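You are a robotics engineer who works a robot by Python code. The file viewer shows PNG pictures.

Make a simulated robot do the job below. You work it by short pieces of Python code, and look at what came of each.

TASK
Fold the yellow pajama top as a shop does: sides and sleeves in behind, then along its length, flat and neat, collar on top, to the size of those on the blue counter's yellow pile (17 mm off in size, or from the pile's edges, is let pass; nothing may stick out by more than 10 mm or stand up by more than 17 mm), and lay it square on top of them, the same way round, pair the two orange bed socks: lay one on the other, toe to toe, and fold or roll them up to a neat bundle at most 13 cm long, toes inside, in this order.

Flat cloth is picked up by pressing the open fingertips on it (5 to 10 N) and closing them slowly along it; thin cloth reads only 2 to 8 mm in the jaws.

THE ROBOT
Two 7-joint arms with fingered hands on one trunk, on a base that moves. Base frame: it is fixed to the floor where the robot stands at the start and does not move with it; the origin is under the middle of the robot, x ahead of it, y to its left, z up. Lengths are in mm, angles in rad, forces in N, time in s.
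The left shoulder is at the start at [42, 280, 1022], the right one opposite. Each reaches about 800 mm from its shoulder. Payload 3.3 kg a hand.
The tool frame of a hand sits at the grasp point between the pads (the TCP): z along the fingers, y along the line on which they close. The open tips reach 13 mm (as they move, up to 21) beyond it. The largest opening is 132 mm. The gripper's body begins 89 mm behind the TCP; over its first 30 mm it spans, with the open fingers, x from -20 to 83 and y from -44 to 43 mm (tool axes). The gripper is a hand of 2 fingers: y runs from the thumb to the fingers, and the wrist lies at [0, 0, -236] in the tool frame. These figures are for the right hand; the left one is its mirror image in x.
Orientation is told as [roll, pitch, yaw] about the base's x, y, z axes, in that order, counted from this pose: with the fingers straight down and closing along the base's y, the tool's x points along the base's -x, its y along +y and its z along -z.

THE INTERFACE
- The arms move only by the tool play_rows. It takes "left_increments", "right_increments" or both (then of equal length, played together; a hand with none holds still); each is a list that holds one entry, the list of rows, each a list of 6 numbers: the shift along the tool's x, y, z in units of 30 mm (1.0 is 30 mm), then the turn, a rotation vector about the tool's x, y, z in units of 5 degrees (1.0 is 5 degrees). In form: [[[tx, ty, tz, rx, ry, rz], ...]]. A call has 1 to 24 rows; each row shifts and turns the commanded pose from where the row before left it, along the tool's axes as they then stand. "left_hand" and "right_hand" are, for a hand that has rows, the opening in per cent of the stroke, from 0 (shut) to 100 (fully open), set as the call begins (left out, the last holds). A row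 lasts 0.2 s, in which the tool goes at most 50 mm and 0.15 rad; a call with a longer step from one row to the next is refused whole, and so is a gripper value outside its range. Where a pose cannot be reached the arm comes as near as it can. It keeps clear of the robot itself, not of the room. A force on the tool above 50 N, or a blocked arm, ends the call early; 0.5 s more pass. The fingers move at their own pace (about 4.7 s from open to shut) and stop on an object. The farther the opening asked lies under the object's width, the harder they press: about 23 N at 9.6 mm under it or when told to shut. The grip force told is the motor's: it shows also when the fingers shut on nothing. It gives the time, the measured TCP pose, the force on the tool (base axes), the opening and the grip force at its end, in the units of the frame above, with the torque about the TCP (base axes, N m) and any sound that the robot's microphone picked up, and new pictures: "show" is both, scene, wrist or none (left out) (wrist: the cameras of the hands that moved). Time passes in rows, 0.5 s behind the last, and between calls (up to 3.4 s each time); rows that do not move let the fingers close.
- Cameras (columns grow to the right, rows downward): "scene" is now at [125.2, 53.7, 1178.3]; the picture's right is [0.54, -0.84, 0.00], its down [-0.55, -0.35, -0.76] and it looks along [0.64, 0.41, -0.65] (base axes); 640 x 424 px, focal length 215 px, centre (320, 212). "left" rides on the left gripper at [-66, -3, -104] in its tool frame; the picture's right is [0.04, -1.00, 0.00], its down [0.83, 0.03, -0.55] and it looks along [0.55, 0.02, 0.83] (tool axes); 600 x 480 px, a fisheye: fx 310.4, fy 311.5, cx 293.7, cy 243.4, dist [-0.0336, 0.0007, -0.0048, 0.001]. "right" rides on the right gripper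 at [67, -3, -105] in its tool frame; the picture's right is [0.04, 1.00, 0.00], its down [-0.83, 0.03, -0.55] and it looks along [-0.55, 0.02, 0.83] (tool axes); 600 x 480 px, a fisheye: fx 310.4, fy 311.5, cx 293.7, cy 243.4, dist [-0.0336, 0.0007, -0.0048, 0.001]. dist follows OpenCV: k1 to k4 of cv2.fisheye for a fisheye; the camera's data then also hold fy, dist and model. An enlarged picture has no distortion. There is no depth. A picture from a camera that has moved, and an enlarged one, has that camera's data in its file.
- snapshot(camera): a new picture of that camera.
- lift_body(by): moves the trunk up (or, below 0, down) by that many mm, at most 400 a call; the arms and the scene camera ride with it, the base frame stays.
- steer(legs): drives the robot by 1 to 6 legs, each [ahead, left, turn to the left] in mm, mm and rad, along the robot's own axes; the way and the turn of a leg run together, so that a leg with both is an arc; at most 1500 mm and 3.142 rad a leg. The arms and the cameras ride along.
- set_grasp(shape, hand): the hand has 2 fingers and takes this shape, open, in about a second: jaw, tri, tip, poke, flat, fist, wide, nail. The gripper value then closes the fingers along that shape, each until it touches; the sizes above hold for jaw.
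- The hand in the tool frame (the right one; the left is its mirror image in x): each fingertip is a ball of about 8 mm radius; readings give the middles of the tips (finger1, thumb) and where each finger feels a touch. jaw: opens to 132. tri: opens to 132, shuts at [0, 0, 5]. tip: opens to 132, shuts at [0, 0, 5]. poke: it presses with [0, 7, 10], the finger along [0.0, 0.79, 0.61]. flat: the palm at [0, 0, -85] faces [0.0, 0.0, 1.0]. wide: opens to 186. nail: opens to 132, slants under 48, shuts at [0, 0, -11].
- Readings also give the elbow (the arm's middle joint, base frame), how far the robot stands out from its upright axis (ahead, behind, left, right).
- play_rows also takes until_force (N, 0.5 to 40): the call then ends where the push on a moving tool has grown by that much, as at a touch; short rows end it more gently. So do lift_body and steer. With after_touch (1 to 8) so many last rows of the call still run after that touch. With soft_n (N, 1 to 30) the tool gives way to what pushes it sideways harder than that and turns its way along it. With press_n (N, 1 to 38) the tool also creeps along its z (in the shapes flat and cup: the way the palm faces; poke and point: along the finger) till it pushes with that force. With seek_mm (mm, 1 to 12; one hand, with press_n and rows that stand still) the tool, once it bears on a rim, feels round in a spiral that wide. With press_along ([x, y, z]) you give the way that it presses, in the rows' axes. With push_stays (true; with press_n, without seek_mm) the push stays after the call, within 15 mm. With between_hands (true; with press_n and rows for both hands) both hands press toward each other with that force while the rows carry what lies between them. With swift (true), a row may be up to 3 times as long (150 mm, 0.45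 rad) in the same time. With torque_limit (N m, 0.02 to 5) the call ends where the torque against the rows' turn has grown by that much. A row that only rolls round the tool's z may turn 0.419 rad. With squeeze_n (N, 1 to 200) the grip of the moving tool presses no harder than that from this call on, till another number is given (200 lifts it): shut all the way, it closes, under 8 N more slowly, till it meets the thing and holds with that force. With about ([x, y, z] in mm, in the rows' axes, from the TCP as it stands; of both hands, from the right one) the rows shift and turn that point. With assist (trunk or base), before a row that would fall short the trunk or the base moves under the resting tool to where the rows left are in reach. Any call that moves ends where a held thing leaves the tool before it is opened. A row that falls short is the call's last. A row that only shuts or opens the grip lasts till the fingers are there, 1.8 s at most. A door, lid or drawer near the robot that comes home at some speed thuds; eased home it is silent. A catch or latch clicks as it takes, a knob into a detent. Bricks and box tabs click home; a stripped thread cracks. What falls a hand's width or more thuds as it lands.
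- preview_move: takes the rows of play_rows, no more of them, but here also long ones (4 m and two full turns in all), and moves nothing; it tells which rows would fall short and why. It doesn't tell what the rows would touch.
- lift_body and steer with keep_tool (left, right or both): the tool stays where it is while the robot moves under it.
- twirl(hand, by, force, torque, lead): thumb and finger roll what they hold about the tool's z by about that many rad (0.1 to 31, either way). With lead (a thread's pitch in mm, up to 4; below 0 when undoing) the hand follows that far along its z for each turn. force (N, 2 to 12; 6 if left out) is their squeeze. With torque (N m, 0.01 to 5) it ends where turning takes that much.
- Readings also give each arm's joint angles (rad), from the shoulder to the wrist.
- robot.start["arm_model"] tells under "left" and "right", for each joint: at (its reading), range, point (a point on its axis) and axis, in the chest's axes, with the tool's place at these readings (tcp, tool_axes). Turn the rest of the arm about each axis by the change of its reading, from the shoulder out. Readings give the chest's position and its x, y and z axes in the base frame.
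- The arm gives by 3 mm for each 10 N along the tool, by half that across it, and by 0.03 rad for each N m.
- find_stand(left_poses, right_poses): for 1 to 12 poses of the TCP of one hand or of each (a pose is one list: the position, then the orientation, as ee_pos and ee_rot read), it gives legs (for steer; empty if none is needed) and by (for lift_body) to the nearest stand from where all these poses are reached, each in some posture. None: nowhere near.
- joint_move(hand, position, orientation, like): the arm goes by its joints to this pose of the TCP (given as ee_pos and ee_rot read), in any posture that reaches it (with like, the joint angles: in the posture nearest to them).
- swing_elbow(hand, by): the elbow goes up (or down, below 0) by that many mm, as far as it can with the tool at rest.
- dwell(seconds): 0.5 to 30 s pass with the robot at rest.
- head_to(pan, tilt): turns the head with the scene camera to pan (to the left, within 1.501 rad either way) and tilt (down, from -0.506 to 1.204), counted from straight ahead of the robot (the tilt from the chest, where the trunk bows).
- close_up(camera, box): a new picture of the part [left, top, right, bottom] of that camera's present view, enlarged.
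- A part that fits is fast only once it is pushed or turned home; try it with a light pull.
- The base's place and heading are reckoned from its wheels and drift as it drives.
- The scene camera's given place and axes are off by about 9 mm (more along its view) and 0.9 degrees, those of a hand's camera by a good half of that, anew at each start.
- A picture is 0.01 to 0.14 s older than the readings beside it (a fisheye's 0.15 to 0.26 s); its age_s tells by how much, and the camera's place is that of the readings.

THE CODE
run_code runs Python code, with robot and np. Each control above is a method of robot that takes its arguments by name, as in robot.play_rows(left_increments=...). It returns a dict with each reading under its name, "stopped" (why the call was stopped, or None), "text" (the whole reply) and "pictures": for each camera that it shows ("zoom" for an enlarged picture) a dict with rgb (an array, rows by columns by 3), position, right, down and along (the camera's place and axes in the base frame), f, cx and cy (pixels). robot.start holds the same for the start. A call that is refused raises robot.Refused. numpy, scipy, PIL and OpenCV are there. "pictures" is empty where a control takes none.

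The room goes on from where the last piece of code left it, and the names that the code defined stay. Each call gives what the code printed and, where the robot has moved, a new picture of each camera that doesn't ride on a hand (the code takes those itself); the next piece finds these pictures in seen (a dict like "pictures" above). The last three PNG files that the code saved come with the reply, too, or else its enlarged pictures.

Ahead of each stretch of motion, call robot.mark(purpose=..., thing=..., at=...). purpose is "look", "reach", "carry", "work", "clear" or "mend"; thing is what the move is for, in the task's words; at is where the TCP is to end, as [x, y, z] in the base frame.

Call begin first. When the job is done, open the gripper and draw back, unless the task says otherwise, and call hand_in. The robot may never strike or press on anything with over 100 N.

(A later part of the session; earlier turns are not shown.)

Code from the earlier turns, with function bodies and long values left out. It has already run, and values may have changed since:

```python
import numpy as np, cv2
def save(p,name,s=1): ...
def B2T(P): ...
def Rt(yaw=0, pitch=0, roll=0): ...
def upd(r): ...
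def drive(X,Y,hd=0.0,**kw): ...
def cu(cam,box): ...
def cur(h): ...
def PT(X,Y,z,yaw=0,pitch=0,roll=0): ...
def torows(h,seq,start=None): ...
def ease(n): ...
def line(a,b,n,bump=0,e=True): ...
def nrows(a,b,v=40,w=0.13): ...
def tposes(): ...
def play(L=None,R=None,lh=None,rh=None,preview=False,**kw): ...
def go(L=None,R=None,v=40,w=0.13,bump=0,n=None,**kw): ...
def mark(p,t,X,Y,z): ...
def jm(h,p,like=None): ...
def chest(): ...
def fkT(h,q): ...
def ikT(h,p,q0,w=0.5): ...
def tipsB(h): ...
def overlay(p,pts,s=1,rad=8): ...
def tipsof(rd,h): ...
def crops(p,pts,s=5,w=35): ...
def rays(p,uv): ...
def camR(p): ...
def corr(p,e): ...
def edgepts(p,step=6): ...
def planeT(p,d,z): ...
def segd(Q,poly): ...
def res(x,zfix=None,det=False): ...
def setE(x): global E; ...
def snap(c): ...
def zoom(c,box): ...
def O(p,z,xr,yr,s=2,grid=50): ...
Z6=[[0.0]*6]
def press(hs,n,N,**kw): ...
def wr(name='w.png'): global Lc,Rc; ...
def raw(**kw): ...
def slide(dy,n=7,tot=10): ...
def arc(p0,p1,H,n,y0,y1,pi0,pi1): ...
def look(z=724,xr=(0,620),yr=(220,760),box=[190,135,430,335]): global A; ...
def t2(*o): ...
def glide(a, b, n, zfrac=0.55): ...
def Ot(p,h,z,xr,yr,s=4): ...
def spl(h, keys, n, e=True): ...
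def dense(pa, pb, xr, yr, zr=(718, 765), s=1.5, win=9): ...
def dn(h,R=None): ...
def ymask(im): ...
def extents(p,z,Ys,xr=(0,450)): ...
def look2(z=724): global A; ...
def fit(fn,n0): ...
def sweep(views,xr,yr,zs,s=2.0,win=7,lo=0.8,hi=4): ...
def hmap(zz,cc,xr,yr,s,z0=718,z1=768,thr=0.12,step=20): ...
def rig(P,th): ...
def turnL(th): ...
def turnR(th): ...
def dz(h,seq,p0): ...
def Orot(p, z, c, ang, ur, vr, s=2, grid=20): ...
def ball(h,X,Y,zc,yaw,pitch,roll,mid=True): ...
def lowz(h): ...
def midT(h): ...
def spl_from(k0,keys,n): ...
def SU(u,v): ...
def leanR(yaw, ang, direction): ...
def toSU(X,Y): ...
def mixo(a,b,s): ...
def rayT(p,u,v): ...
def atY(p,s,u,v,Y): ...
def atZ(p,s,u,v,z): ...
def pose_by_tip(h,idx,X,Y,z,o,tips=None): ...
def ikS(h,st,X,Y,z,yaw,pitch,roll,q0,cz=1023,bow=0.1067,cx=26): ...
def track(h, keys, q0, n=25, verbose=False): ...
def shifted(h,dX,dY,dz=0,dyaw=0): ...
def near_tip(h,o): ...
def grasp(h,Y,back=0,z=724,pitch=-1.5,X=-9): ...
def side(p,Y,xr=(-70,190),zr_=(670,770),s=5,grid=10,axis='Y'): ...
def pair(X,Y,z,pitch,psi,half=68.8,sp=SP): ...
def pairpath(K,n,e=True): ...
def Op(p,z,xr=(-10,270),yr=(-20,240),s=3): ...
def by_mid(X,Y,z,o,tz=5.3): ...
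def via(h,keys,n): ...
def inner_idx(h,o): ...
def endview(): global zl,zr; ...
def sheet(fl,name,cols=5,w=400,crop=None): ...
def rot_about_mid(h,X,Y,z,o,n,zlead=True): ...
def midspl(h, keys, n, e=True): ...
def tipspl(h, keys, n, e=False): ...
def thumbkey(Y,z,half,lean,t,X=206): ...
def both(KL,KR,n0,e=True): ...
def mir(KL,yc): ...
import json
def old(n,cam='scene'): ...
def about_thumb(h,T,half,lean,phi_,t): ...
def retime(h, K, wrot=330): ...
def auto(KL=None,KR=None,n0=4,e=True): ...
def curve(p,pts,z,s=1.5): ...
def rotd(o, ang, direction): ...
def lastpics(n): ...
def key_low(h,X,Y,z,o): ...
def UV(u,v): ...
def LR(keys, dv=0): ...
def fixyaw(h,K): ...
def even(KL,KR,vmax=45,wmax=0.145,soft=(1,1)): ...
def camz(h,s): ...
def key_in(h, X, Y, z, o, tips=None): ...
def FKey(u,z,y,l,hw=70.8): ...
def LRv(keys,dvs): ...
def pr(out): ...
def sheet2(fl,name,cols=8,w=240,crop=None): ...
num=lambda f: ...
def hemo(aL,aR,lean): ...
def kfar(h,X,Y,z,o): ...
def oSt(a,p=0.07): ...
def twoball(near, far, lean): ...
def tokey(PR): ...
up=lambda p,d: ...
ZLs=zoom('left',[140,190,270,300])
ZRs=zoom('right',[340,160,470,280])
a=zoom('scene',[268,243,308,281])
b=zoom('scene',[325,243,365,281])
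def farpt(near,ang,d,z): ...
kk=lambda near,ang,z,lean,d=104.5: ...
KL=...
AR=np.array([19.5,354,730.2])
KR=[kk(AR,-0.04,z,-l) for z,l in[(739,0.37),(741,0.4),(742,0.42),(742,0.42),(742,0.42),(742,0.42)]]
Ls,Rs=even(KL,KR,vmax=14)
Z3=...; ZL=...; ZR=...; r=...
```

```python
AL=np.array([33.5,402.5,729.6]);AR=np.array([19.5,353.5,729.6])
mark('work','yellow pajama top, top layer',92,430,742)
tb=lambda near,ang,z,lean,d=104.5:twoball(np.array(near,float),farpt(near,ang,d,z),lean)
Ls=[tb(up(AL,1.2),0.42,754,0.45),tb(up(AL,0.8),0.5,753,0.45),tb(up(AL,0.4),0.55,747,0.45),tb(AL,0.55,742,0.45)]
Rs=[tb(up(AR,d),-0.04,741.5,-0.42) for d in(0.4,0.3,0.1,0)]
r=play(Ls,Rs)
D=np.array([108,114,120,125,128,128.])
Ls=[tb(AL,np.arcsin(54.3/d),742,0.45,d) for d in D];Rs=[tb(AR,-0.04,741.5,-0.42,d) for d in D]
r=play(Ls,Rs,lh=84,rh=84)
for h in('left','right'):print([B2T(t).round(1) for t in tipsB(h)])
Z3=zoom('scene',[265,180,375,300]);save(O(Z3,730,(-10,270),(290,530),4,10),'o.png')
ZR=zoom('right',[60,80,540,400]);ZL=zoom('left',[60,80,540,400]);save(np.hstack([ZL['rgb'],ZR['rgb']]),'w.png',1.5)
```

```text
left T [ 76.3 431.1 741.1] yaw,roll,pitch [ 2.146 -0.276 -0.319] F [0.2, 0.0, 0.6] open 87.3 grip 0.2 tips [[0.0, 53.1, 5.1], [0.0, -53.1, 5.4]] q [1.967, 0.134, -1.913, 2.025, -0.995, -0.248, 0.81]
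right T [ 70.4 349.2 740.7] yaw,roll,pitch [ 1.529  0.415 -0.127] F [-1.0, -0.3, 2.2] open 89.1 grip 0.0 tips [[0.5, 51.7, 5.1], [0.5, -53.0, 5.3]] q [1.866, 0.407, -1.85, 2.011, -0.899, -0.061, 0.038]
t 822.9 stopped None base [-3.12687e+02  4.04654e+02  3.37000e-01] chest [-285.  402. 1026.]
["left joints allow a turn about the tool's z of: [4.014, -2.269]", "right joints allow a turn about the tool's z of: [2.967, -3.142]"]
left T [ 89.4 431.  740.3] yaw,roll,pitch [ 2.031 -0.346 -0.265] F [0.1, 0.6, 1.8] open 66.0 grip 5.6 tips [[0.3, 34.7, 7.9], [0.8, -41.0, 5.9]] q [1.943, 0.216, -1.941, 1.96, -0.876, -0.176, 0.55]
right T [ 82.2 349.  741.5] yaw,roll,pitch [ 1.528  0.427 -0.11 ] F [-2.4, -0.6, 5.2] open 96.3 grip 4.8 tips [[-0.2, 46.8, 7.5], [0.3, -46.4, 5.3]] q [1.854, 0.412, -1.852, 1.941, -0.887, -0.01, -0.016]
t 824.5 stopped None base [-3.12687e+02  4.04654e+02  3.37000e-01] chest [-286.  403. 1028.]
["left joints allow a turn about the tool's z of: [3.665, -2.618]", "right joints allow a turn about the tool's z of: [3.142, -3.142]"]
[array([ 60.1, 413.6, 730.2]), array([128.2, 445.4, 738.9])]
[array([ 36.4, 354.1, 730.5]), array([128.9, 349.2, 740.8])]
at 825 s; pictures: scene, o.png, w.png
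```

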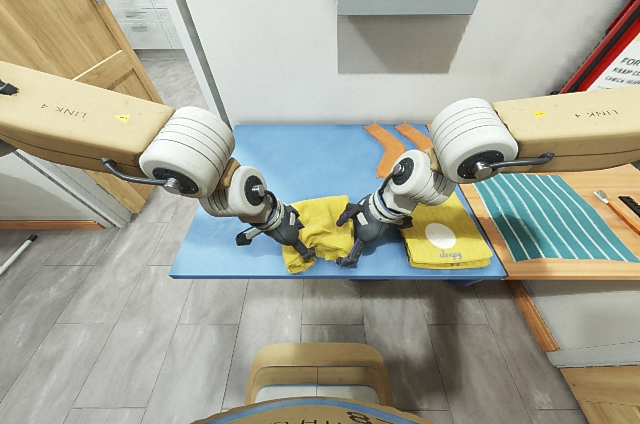

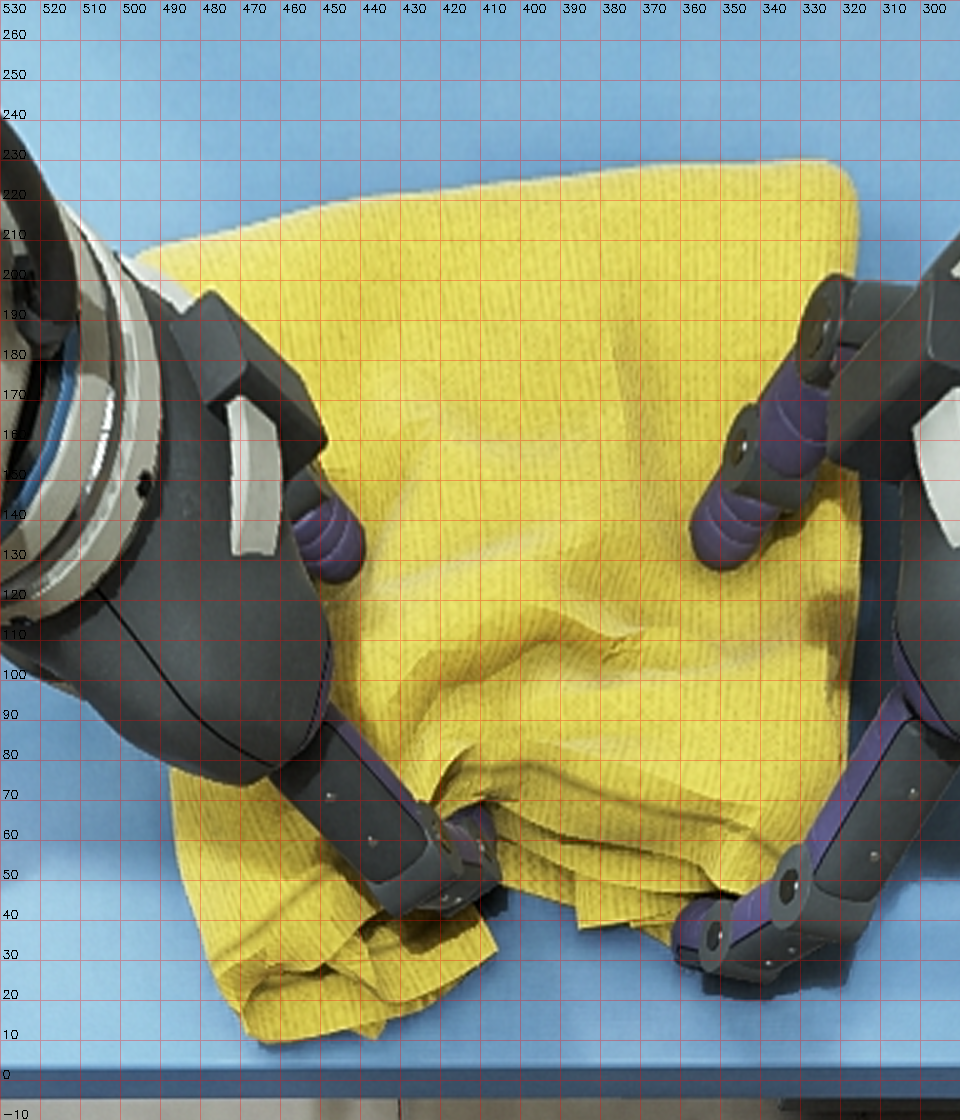

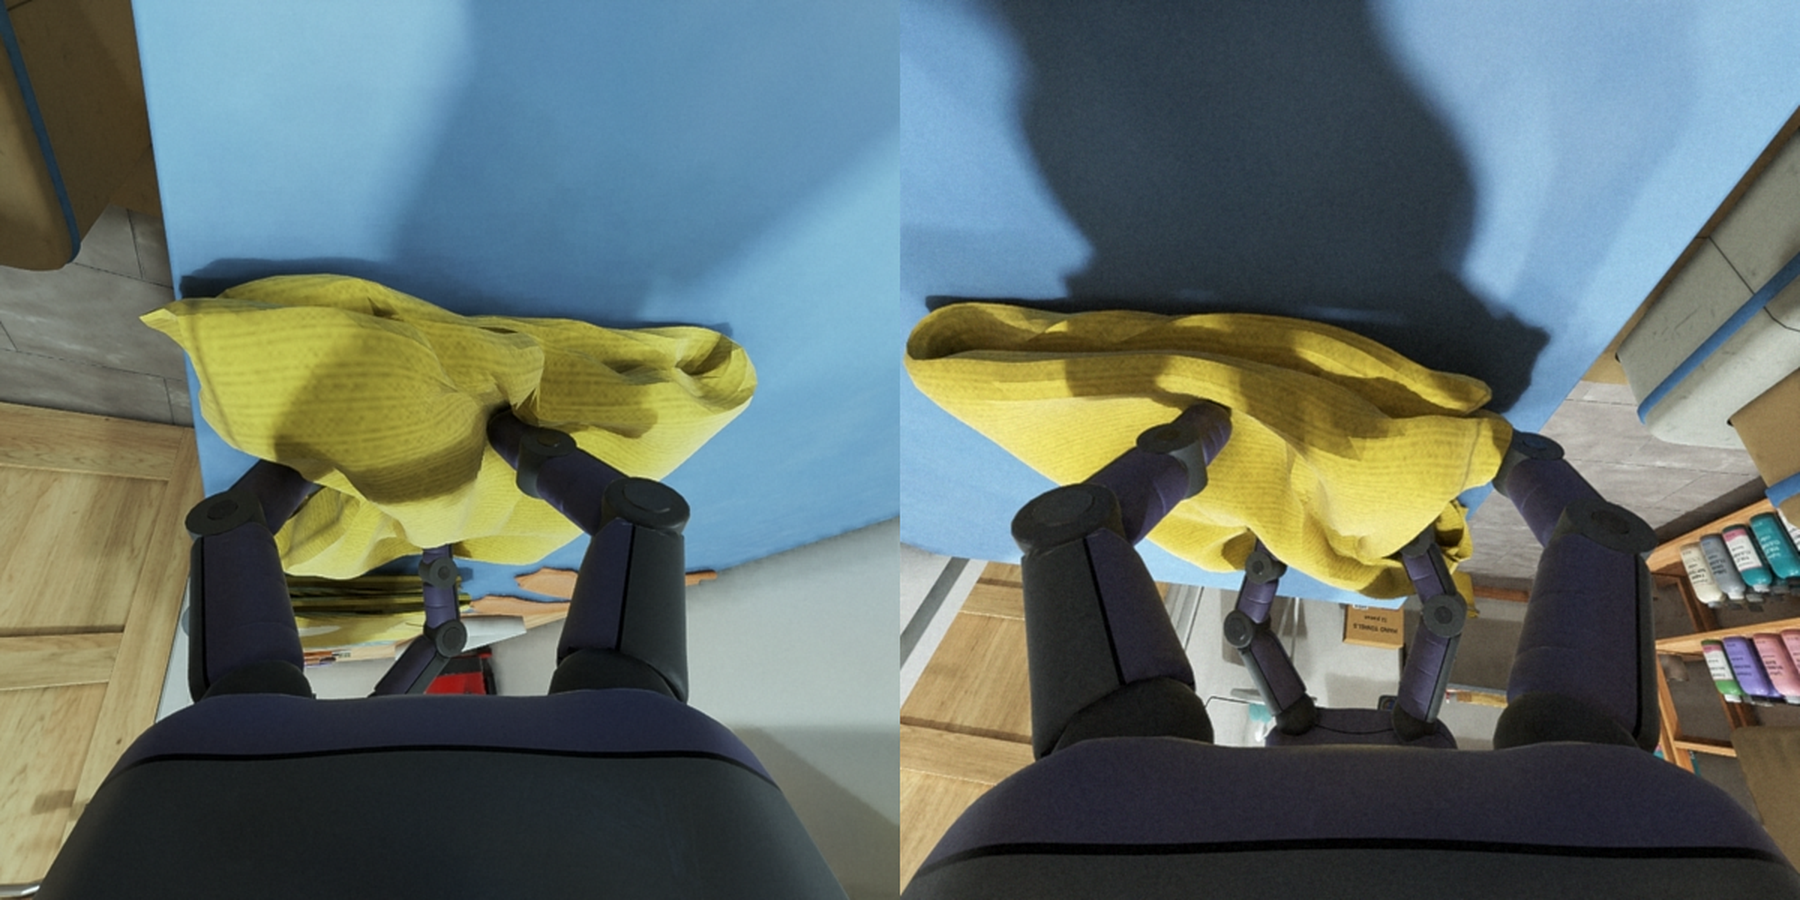

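```python
print(r['text'])
Z3=zoom('scene',[265,180,375,300]);save(Z3,'z3.png',1.8)
ZL=zoom('left',[130,130,470,330]);ZR=zoom('right',[130,130,470,330]);save(np.hstack([ZL['rgb'],ZR['rgb']]),'w.png',1.5)
```

```text
time_s: 824.5
left_ee_pos: [356.9, 464.3, 740.3]
left_ee_rot: [-0.098, 0.422, 2.3]
left_force: [0.1, 0.6, 1.8]
left_torque: [-0.01, -0.09, 0.01]
left_opening: 66.0
left_finger_force: 5.6
left_shape: jaw
left_fingertips: [[0.3, 34.7, 7.9], [0.8, -41.0, 5.9]]
left_joint angles: [1.943, 0.216, -1.941, 1.96, -0.876, -0.176, 0.55]
left_elbow: [187.0, 712.0, 1094.0]
right_ee_pos: [377.2, 384.6, 741.5]
right_ee_rot: [-0.101, -0.429, 1.911]
right_force: [-2.4, -0.6, 5.2]
right_torque: [0.01, 0.02, -0.11]
right_opening: 96.3
right_finger_force: 4.8
right_shape: jaw
right_fingertips: [[-0.2, 46.8, 7.5], [0.3, -46.4, 5.3]]
right_touch: [[5.2, 49.8, 17.3], -]
right_joint angles: [1.854, 0.412, -1.852, 1.941, -0.887, -0.01, -0.016]
right_elbow: [410.0, 61.0, 1069.0]
left joints allow a turn about the tool's z of: [3.665, -2.618]
right joints allow a turn about the tool's z of: [3.142, -3.142]
trunk travel left (down, up): [-308.0, 453.0]
robot x, y, heading: [-13.9, 306.5, 0.337]
stands out: [460.0, 310.0, 380.0, 430.0]
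chest position: [12.3, 313.6, 1027.6]
chest axes: [[0.9374, 0.3322, -0.1047], [-0.334, 0.9426, 0.0002], [0.0988, 0.0348, 0.9945]]
head pan, tilt: [0.0, 0.901]
at 825 s; pictures: z3.png, w.png
```

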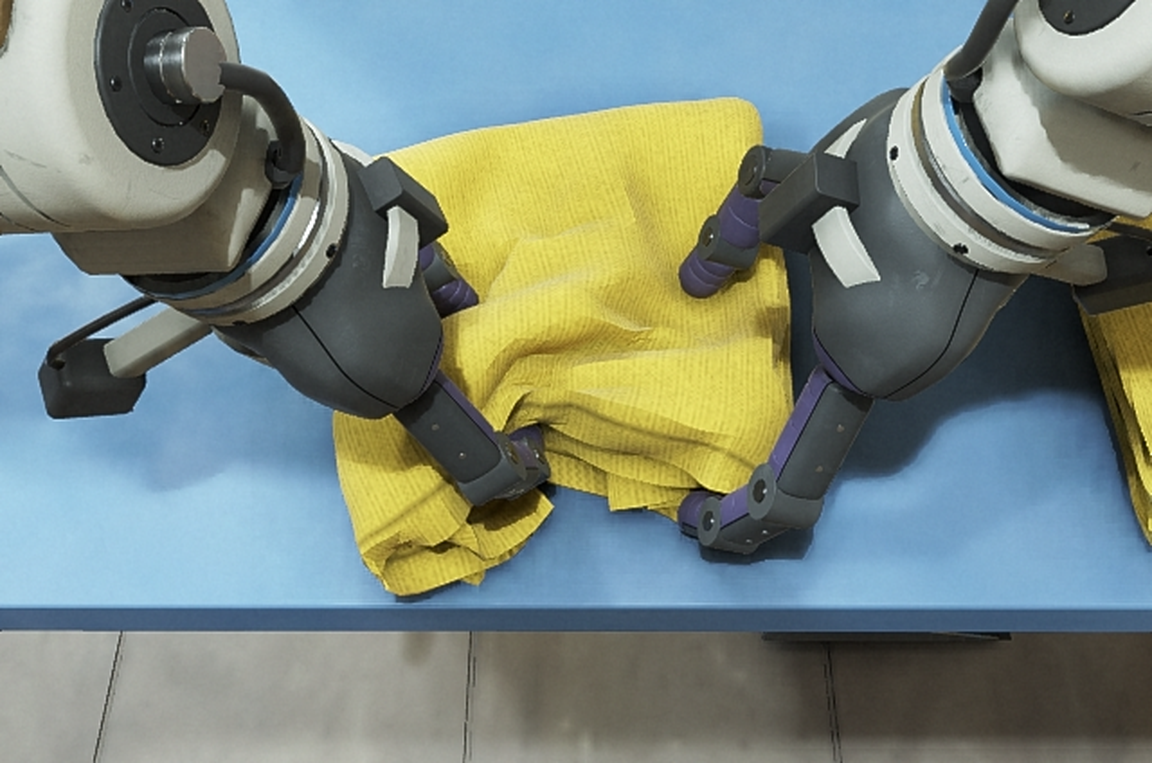

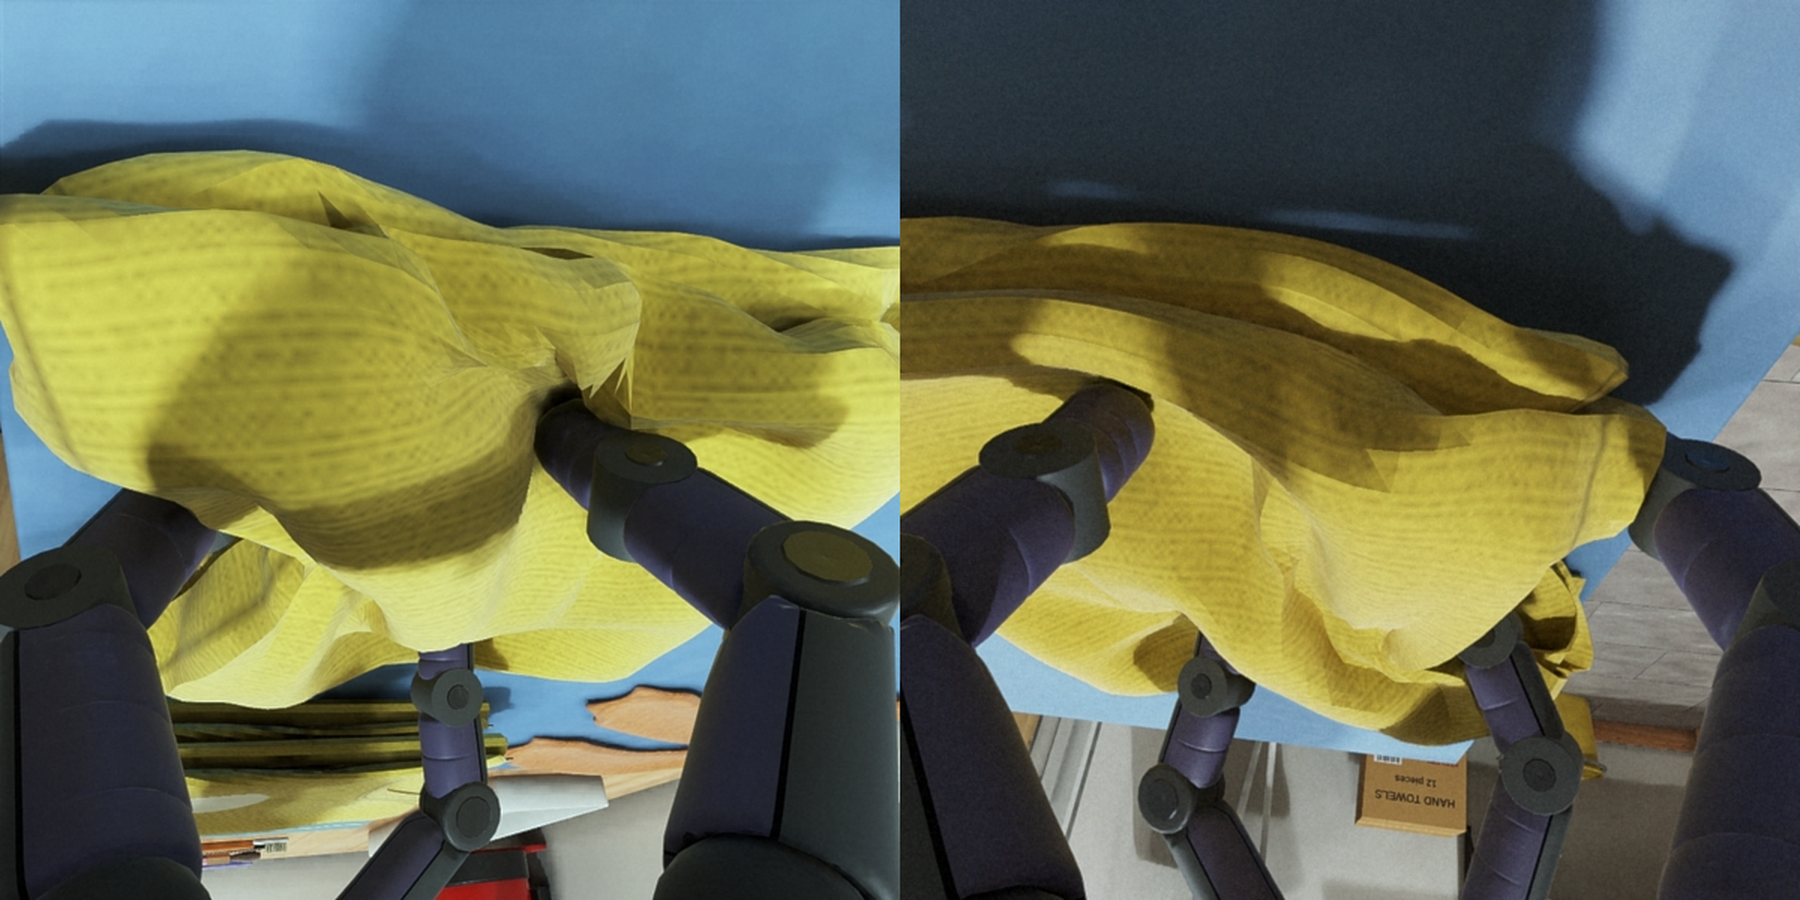

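```python
r2=robot.preview_move(left_increments=[Z6],right_increments=[Z6]);print(r2['text'])
import re
for l in r2['text'].split('\n'):
    if 'fingertips' in l:
        t=json.loads(l[l.index('[['):]);print([B2T(np.array(x)).round(1) for x in t],np.linalg.norm(np.subtract(*t)).round(1))
wr()
```

```text
every row is in reach
left fingertips at the last pose, as now bent (base frame): [[337.0, 442.0, 732.0], [380.0, 484.0, 738.0]]
right fingertips at the last pose, as now bent (base frame): [[332.0, 374.0, 729.0], [421.0, 400.0, 739.0]]
[array([ 63.3, 416.5, 732. ]), array([117.7, 441.9, 738. ])] 60.4
[array([ 36.1, 354. , 729. ]), array([128.7, 349.1, 739. ])] 93.3
at 825 s; pictures: scene, w.png
```

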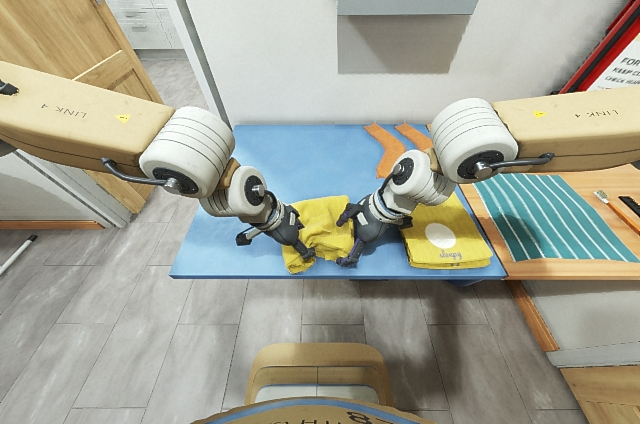

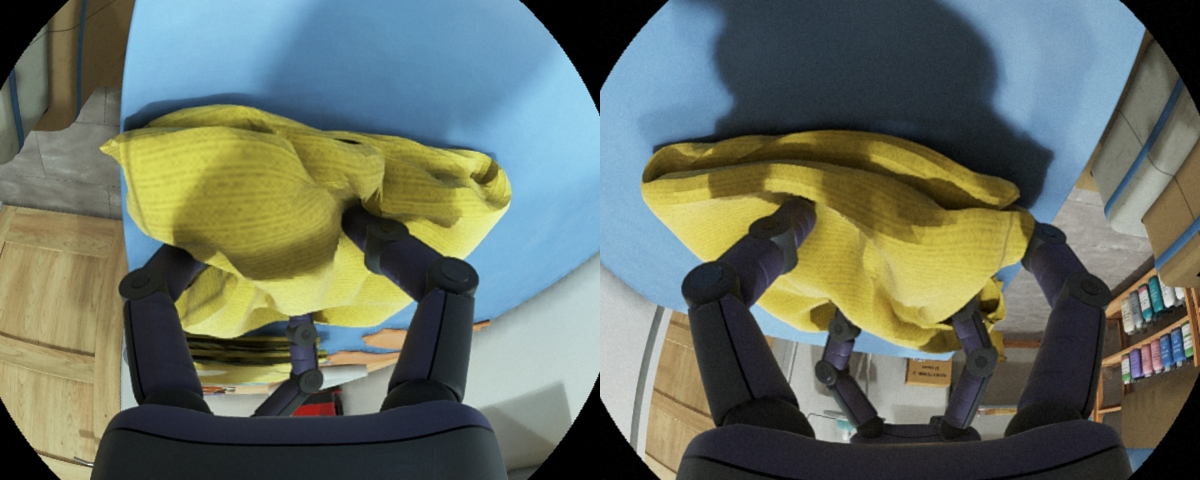

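```python
mark('mend','yellow pajama top',92,430,775)
def midpose(mid,ang,slope,lean,dz=0):
    u=np.array([np.cos(ang)*np.cos(slope),np.sin(ang)*np.cos(slope),np.sin(slope)]);m=np.array(mid,float)+[0,0,dz]
    return twoball(m-50*u,m+50*u,lean)
Ls=[];Rs=[]
for i in range(1,19):
    t=0.2*i;d=min(60+28*t,148);s=min(t/2.7,1);lift={14:4,15:14,16:26,17:36,18:40}.get(i,0)
    zf=738.5+2.5*s;zn=730.0
    Ls.append(midpose([90.5+5*s,429+0.5*s,(zf+zn)/2],0.44-0.03*s,np.arcsin((zf-zn)/d),0.45,lift))
    d=min(93+28*t,148);s=min(t/1.4,1);lift={7:3,8:13,9:25,10:35}.get(i,40 if i>10 else 0)
    zf=740+1*s;zn=729.8
    Rs.append(midpose([82.5+3*s,351.5,(zf+zn)/2],-0.05,np.arcsin((zf-zn)/d),-0.42,lift))
print(np.round(torows('left',Ls)[:2],2),np.round(torows('right',Rs)[:2],2))
r=play(Ls,Rs,lh=100,rh=100)
for h in('left','right'):print([B2T(t).round(1) for t in tipsB(h)])
Z3=zoom('scene',[265,180,375,300]);save(Z3,'z3.png',1.8);save(O(Z3,730,(-20,270),(290,530),4,10),'o.png')
wr()
```

```text
[[-0.01  0.01  0.04  0.48  0.02  0.15]
 [ 0.   -0.01  0.   -0.09 -0.   -0.01]] [[ 0.01  0.    0.06  0.19  0.11  0.05]
 [-0.   -0.02 -0.   -0.04  0.    0.02]]
left T [ 94.4 431.5 779.5] yaw,roll,pitch [ 2.014 -0.355 -0.252] F [-0.3, 0.4, 0.2] open 130.5 grip 0.0 tips [[0.3, 74.1, 5.0], [-0.6, -74.6, 3.6]] q [2.021, 0.248, -1.876, 1.96, -0.922, -0.063, 0.548]
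right T [ 85.5 350.2 778.2] yaw,roll,pitch [ 1.511  0.413 -0.107] F [-0.7, -0.4, 0.3] open 130.2 grip 0.0 tips [[0.2, 73.9, 4.4], [-0.1, -73.7, 4.8]] q [1.934, 0.405, -1.794, 1.937, -0.955, 0.082, 0.049]
t 829.3 stopped None base [-3.12687e+02  4.04654e+02  3.37000e-01] chest [-285.  403. 1028.]
["left joints allow a turn about the tool's z of: [3.665, -2.618]", "right joints allow a turn about the tool's z of: [2.967, -3.142]"]
[array([ 28.1, 399.7, 769.1]), array([163.1, 460.7, 782. ])]
[array([ 12.4, 355.8, 768. ]), array([159.3, 348.2, 780. ])]
at 830 s; pictures: scene, z3.png, o.png, w.png
```

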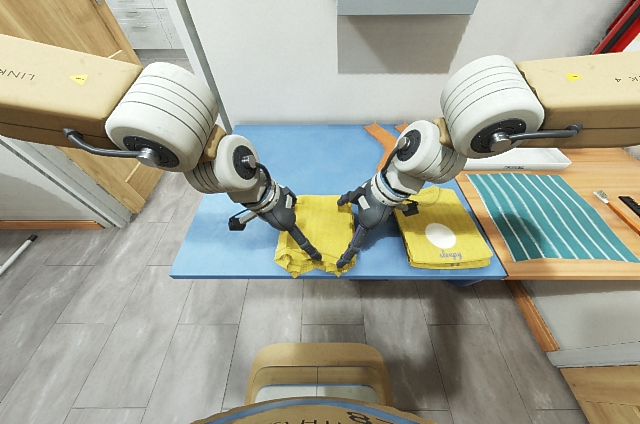

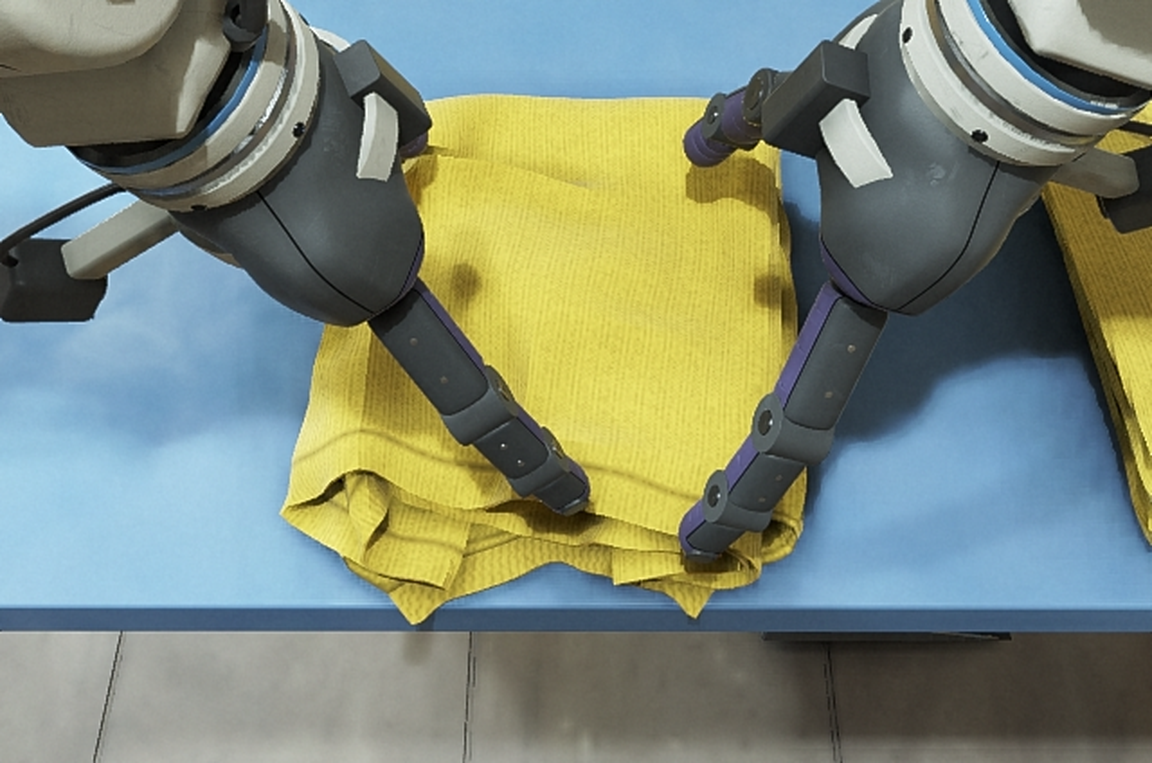

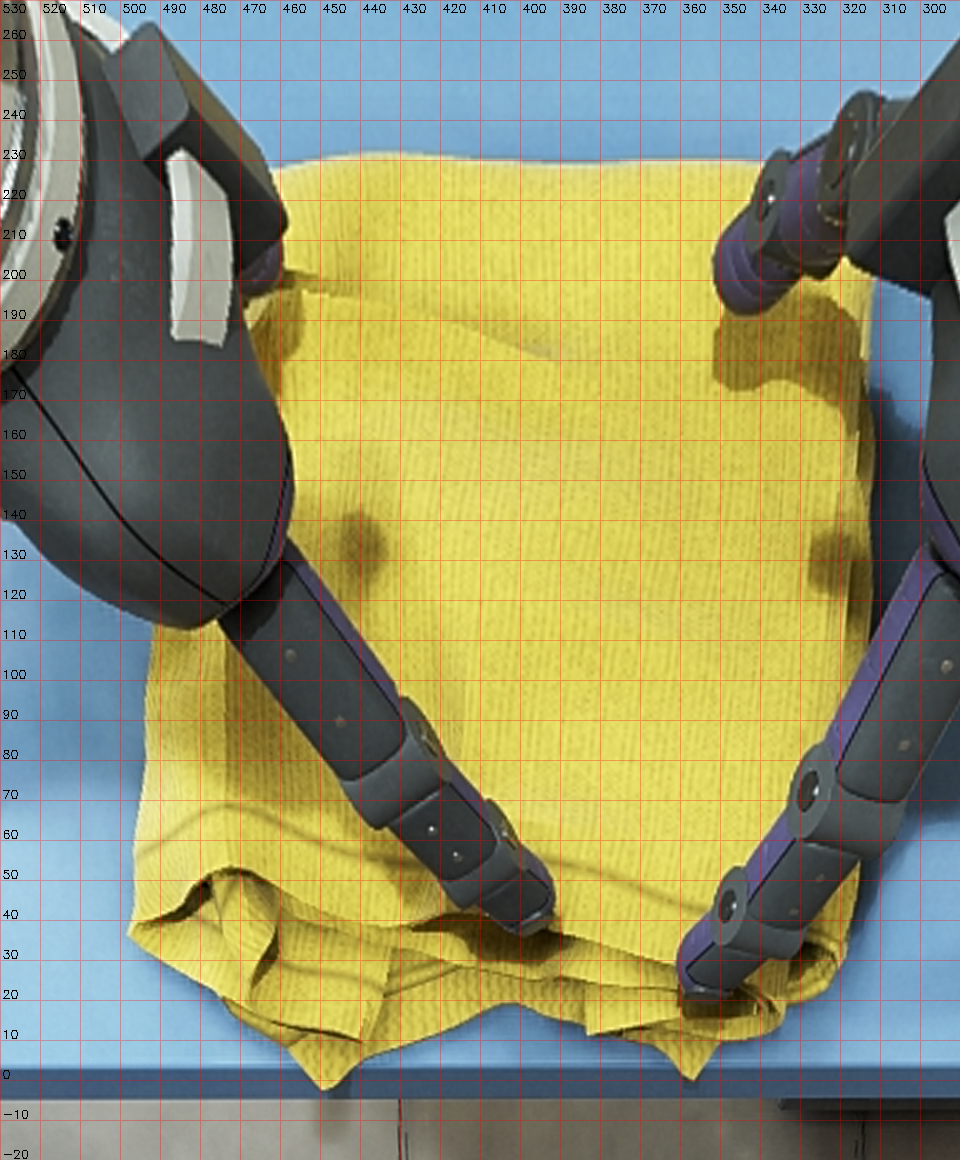

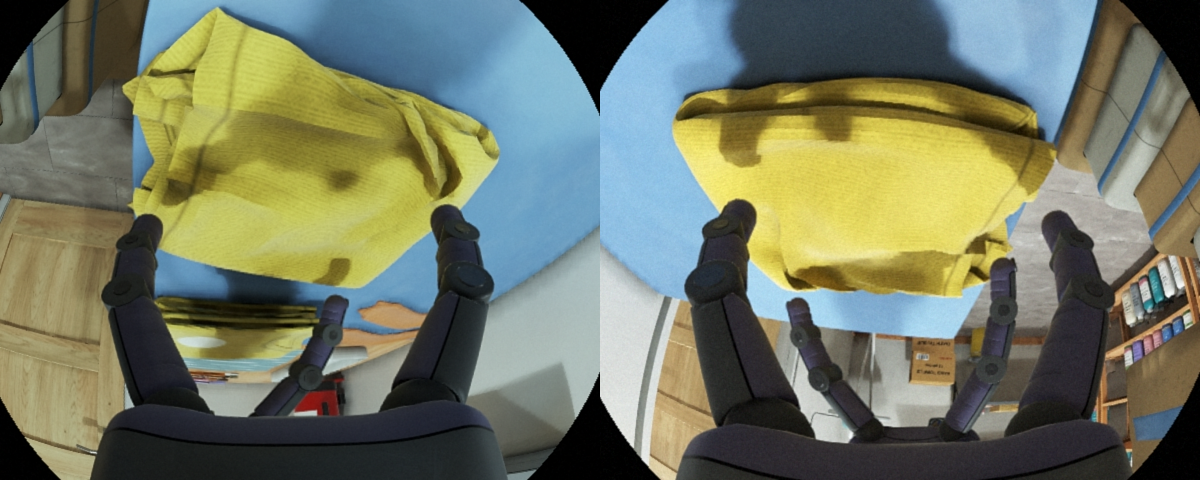

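```python
oa9=(1.62,0.0,-0.35);ob9=(1.57,0.0,0.35)
KL=[(97,470,790,*mixo((2.014,-0.252,-0.355),oa9,0.5)),(105,520,805,*oa9)]
KR=[(90,325,790,*mixo((1.511,-0.107,0.413),ob9,0.5)),(100,295,808,*ob9)]
Ls,Rs=even(KL,KR,vmax=25)
r=play(Ls,Rs,lh=80,rh=80)
Z3=zoom('scene',[265,180,375,300]);save(Z3,'z3.png',1.8);save(O(Z3,733,(-20,270),(290,530),4,10),'o.png')
ZR=zoom('right',[110,110,490,370]);ZL=zoom('left',[110,110,490,370]);save(np.hstack([ZL['rgb'],ZR['rgb']]),'w.png',1.5)
```

```text
left T [105.2 521.9 810.2] yaw,roll,pitch [ 1.62  -0.355  0.006] F [0.0, -0.2, 0.3] open 103.8 grip 0.1 tips [[0.3, 61.3, 4.7], [-0.1, -60.8, 5.5]] q [2.138, 0.473, -1.972, 1.801, -0.927, 0.435, -0.086]
right T [ 99.9 292.8 813.1] yaw,roll,pitch [1.577 0.347 0.004] F [-0.6, -0.4, 0.2] open 105.3 grip 0.0 tips [[0.8, 59.9, 4.6], [0.5, -61.2, 5.0]] q [2.066, 0.482, -1.831, 1.813, -1.052, 0.386, -0.134]
t 831.1 stopped None base [-3.12687e+02  4.04654e+02  3.37000e-01] chest [-285.  403. 1025.]
["left joints allow a turn about the tool's z of: [3.142, -3.142]", "right joints allow a turn about the tool's z of: [3.142, -3.142]"]
at 831 s; pictures: scene, z3.png, o.png, w.png
```

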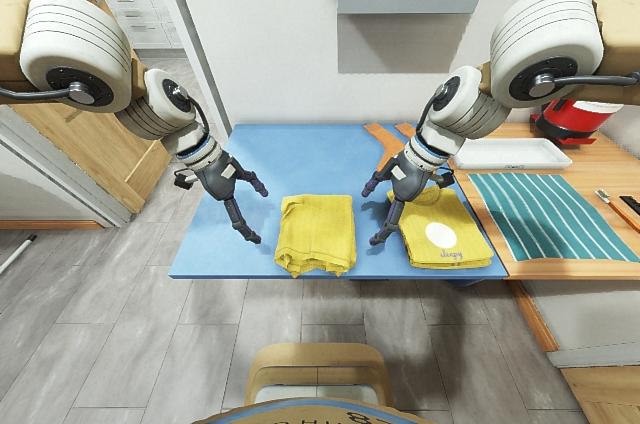

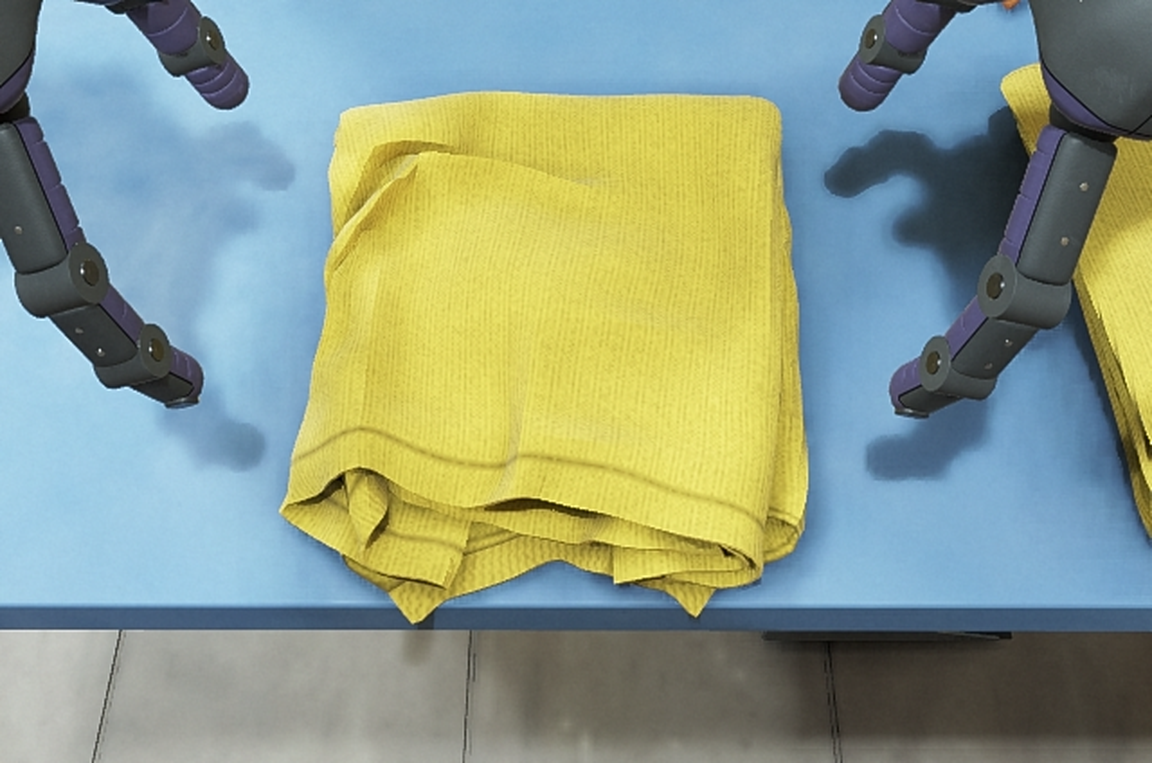

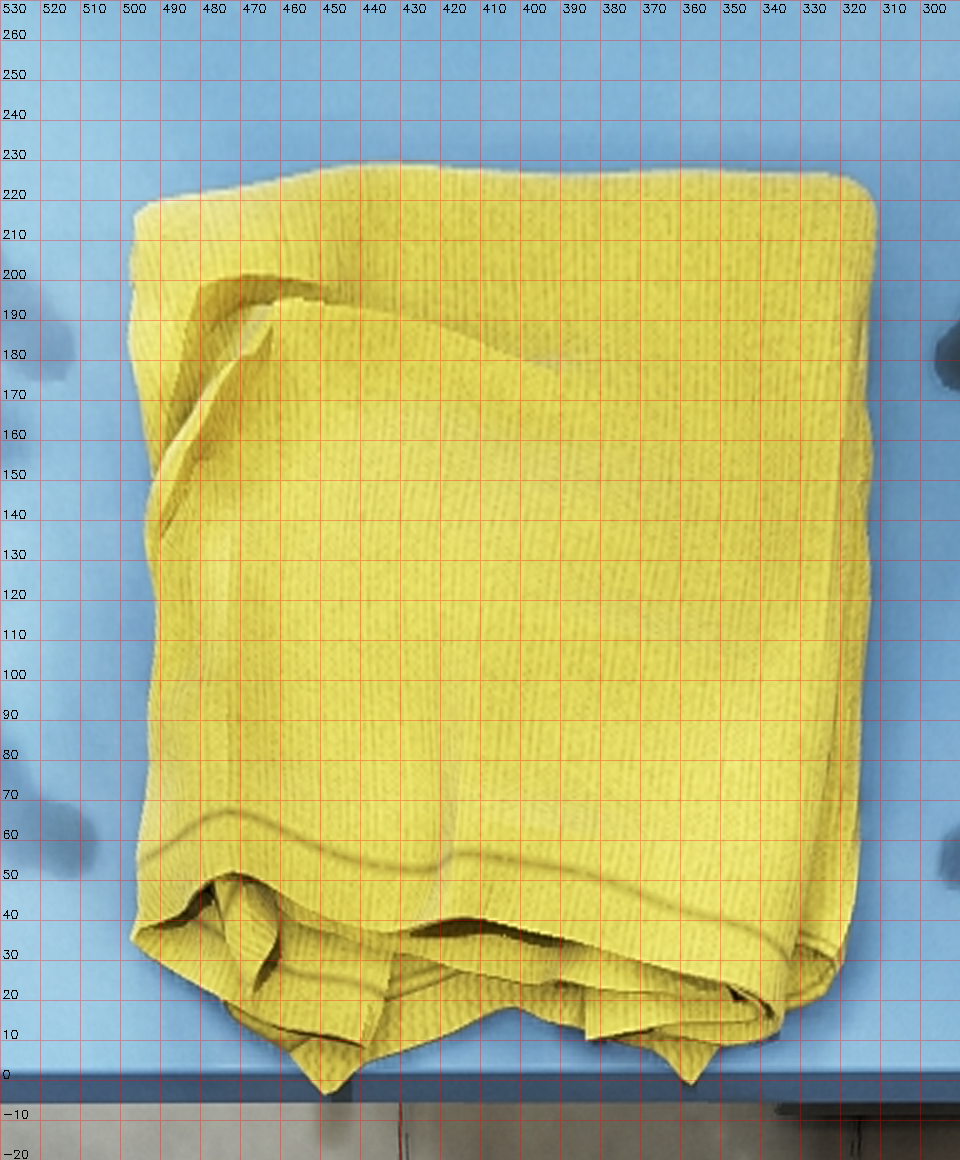

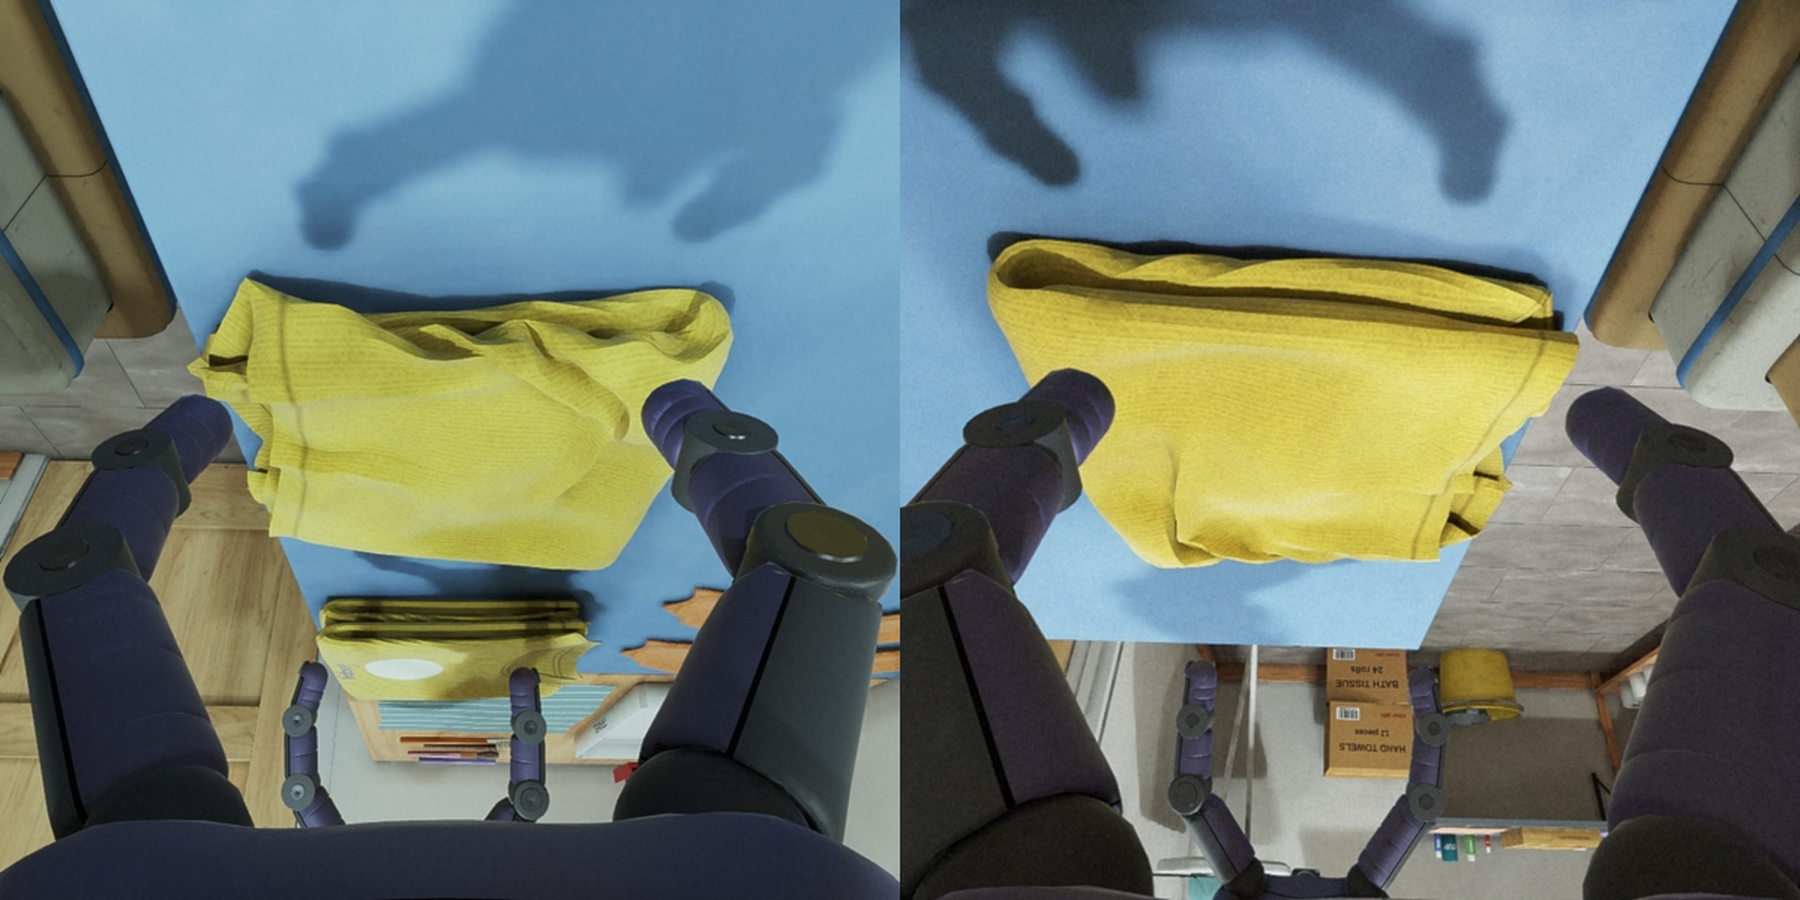

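```python
mark('mend','yellow pajama top, hem',110,335,757)
dL,dR=122.1,121.1
KL=[kk((35,470,785),0.15,800,0.4,dL),kk((17,420,757),0.3,785,0.45,dL),kk((18,412,737),0.3,772,0.45,dL),kk((24,412,730),0.3,768,0.45,dL)]
KR=[kk((42,325,790),-0.03,800,-0.4,dR),kk((45,352,770),-0.05,785,-0.42,dR),kk((46,356,754),-0.05,772,-0.42,dR),kk((46,356,742),-0.05,762,-0.42,dR)]
Ls,Rs=even(KL,KR,vmax=20)
r=play(Ls,Rs)
Rs=[tb((46+10*s,356-20*s,742),-0.05,762,-0.42,dR) for s in(0.12,0.36,0.62,0.86,1)]
r=play(None,Rs)
for h in('left','right'):print([B2T(t).round(1) for t in tipsB(h)])
Z3=zoom('scene',[265,180,375,300]);save(O(Z3,733,(-20,270),(290,530),4,10),'o.png')
ZR=zoom('right',[60,80,540,400]);ZL=zoom('left',[60,40,540,400]);save(np.hstack([ZL['rgb'],ZR['rgb']]),'w.png',1.5)
```

```text
left T [ 76.2 431.  753.7] yaw,roll,pitch [ 1.868 -0.356 -0.434] F [-0.5, -0.2, 2.0] open 105.6 grip 0.1 tips [[0.3, 61.3, 4.7], [-0.3, -61.8, 5.3]] q [2.007, 0.171, -1.965, 2.161, -0.915, -0.428, 0.555]
right T [104.6 350.9 757.2] yaw,roll,pitch [ 1.51   0.417 -0.195] F [-0.9, -0.3, 0.6] open 105.3 grip 0.0 tips [[0.8, 59.9, 4.6], [0.5, -61.2, 5.0]] q [1.894, 0.398, -1.838, 1.929, -0.906, -0.045, -0.012]
t 833.1 stopped None base [-3.12687e+02  4.04654e+02  3.37000e-01] chest [-285.  403. 1026.]
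["left joints allow a turn about the tool's z of: [3.665, -2.443]", "right joints allow a turn about the tool's z of: [3.142, -3.142]"]
left T [ 76.6 431.  753.5] yaw,roll,pitch [ 1.868 -0.356 -0.434] F [-0.5, -0.1, 1.2] open 105.3 grip 0.0 tips [[0.3, 61.3, 4.7], [-0.3, -61.8, 5.3]] q [2.007, 0.171, -1.965, 2.159, -0.915, -0.428, 0.553]
right T [115.  330.6 756.5] yaw,roll,pitch [ 1.519  0.42  -0.181] F [-1.2, -0.3, 0.3] open 105.6 grip 0.0 tips [[-0.2, 60.9, 4.6], [0.5, -61.2, 5.0]] q [1.892, 0.457, -1.847, 1.902, -0.899, 0.003, -0.094]
t 834.6 stopped None base [-3.12687e+02  4.04654e+02  3.37000e-01] chest [-285.  403. 1026.]
["right joints allow a turn about the tool's z of: [3.142, -3.142]"]
[array([ 22.7, 412.3, 730.7]), array([134.9, 446.4, 768. ])]
[array([ 55.7, 335.5, 742.8]), array([176.2, 329.3, 761.5])]
at 835 s; pictures: scene, o.png, w.png
```

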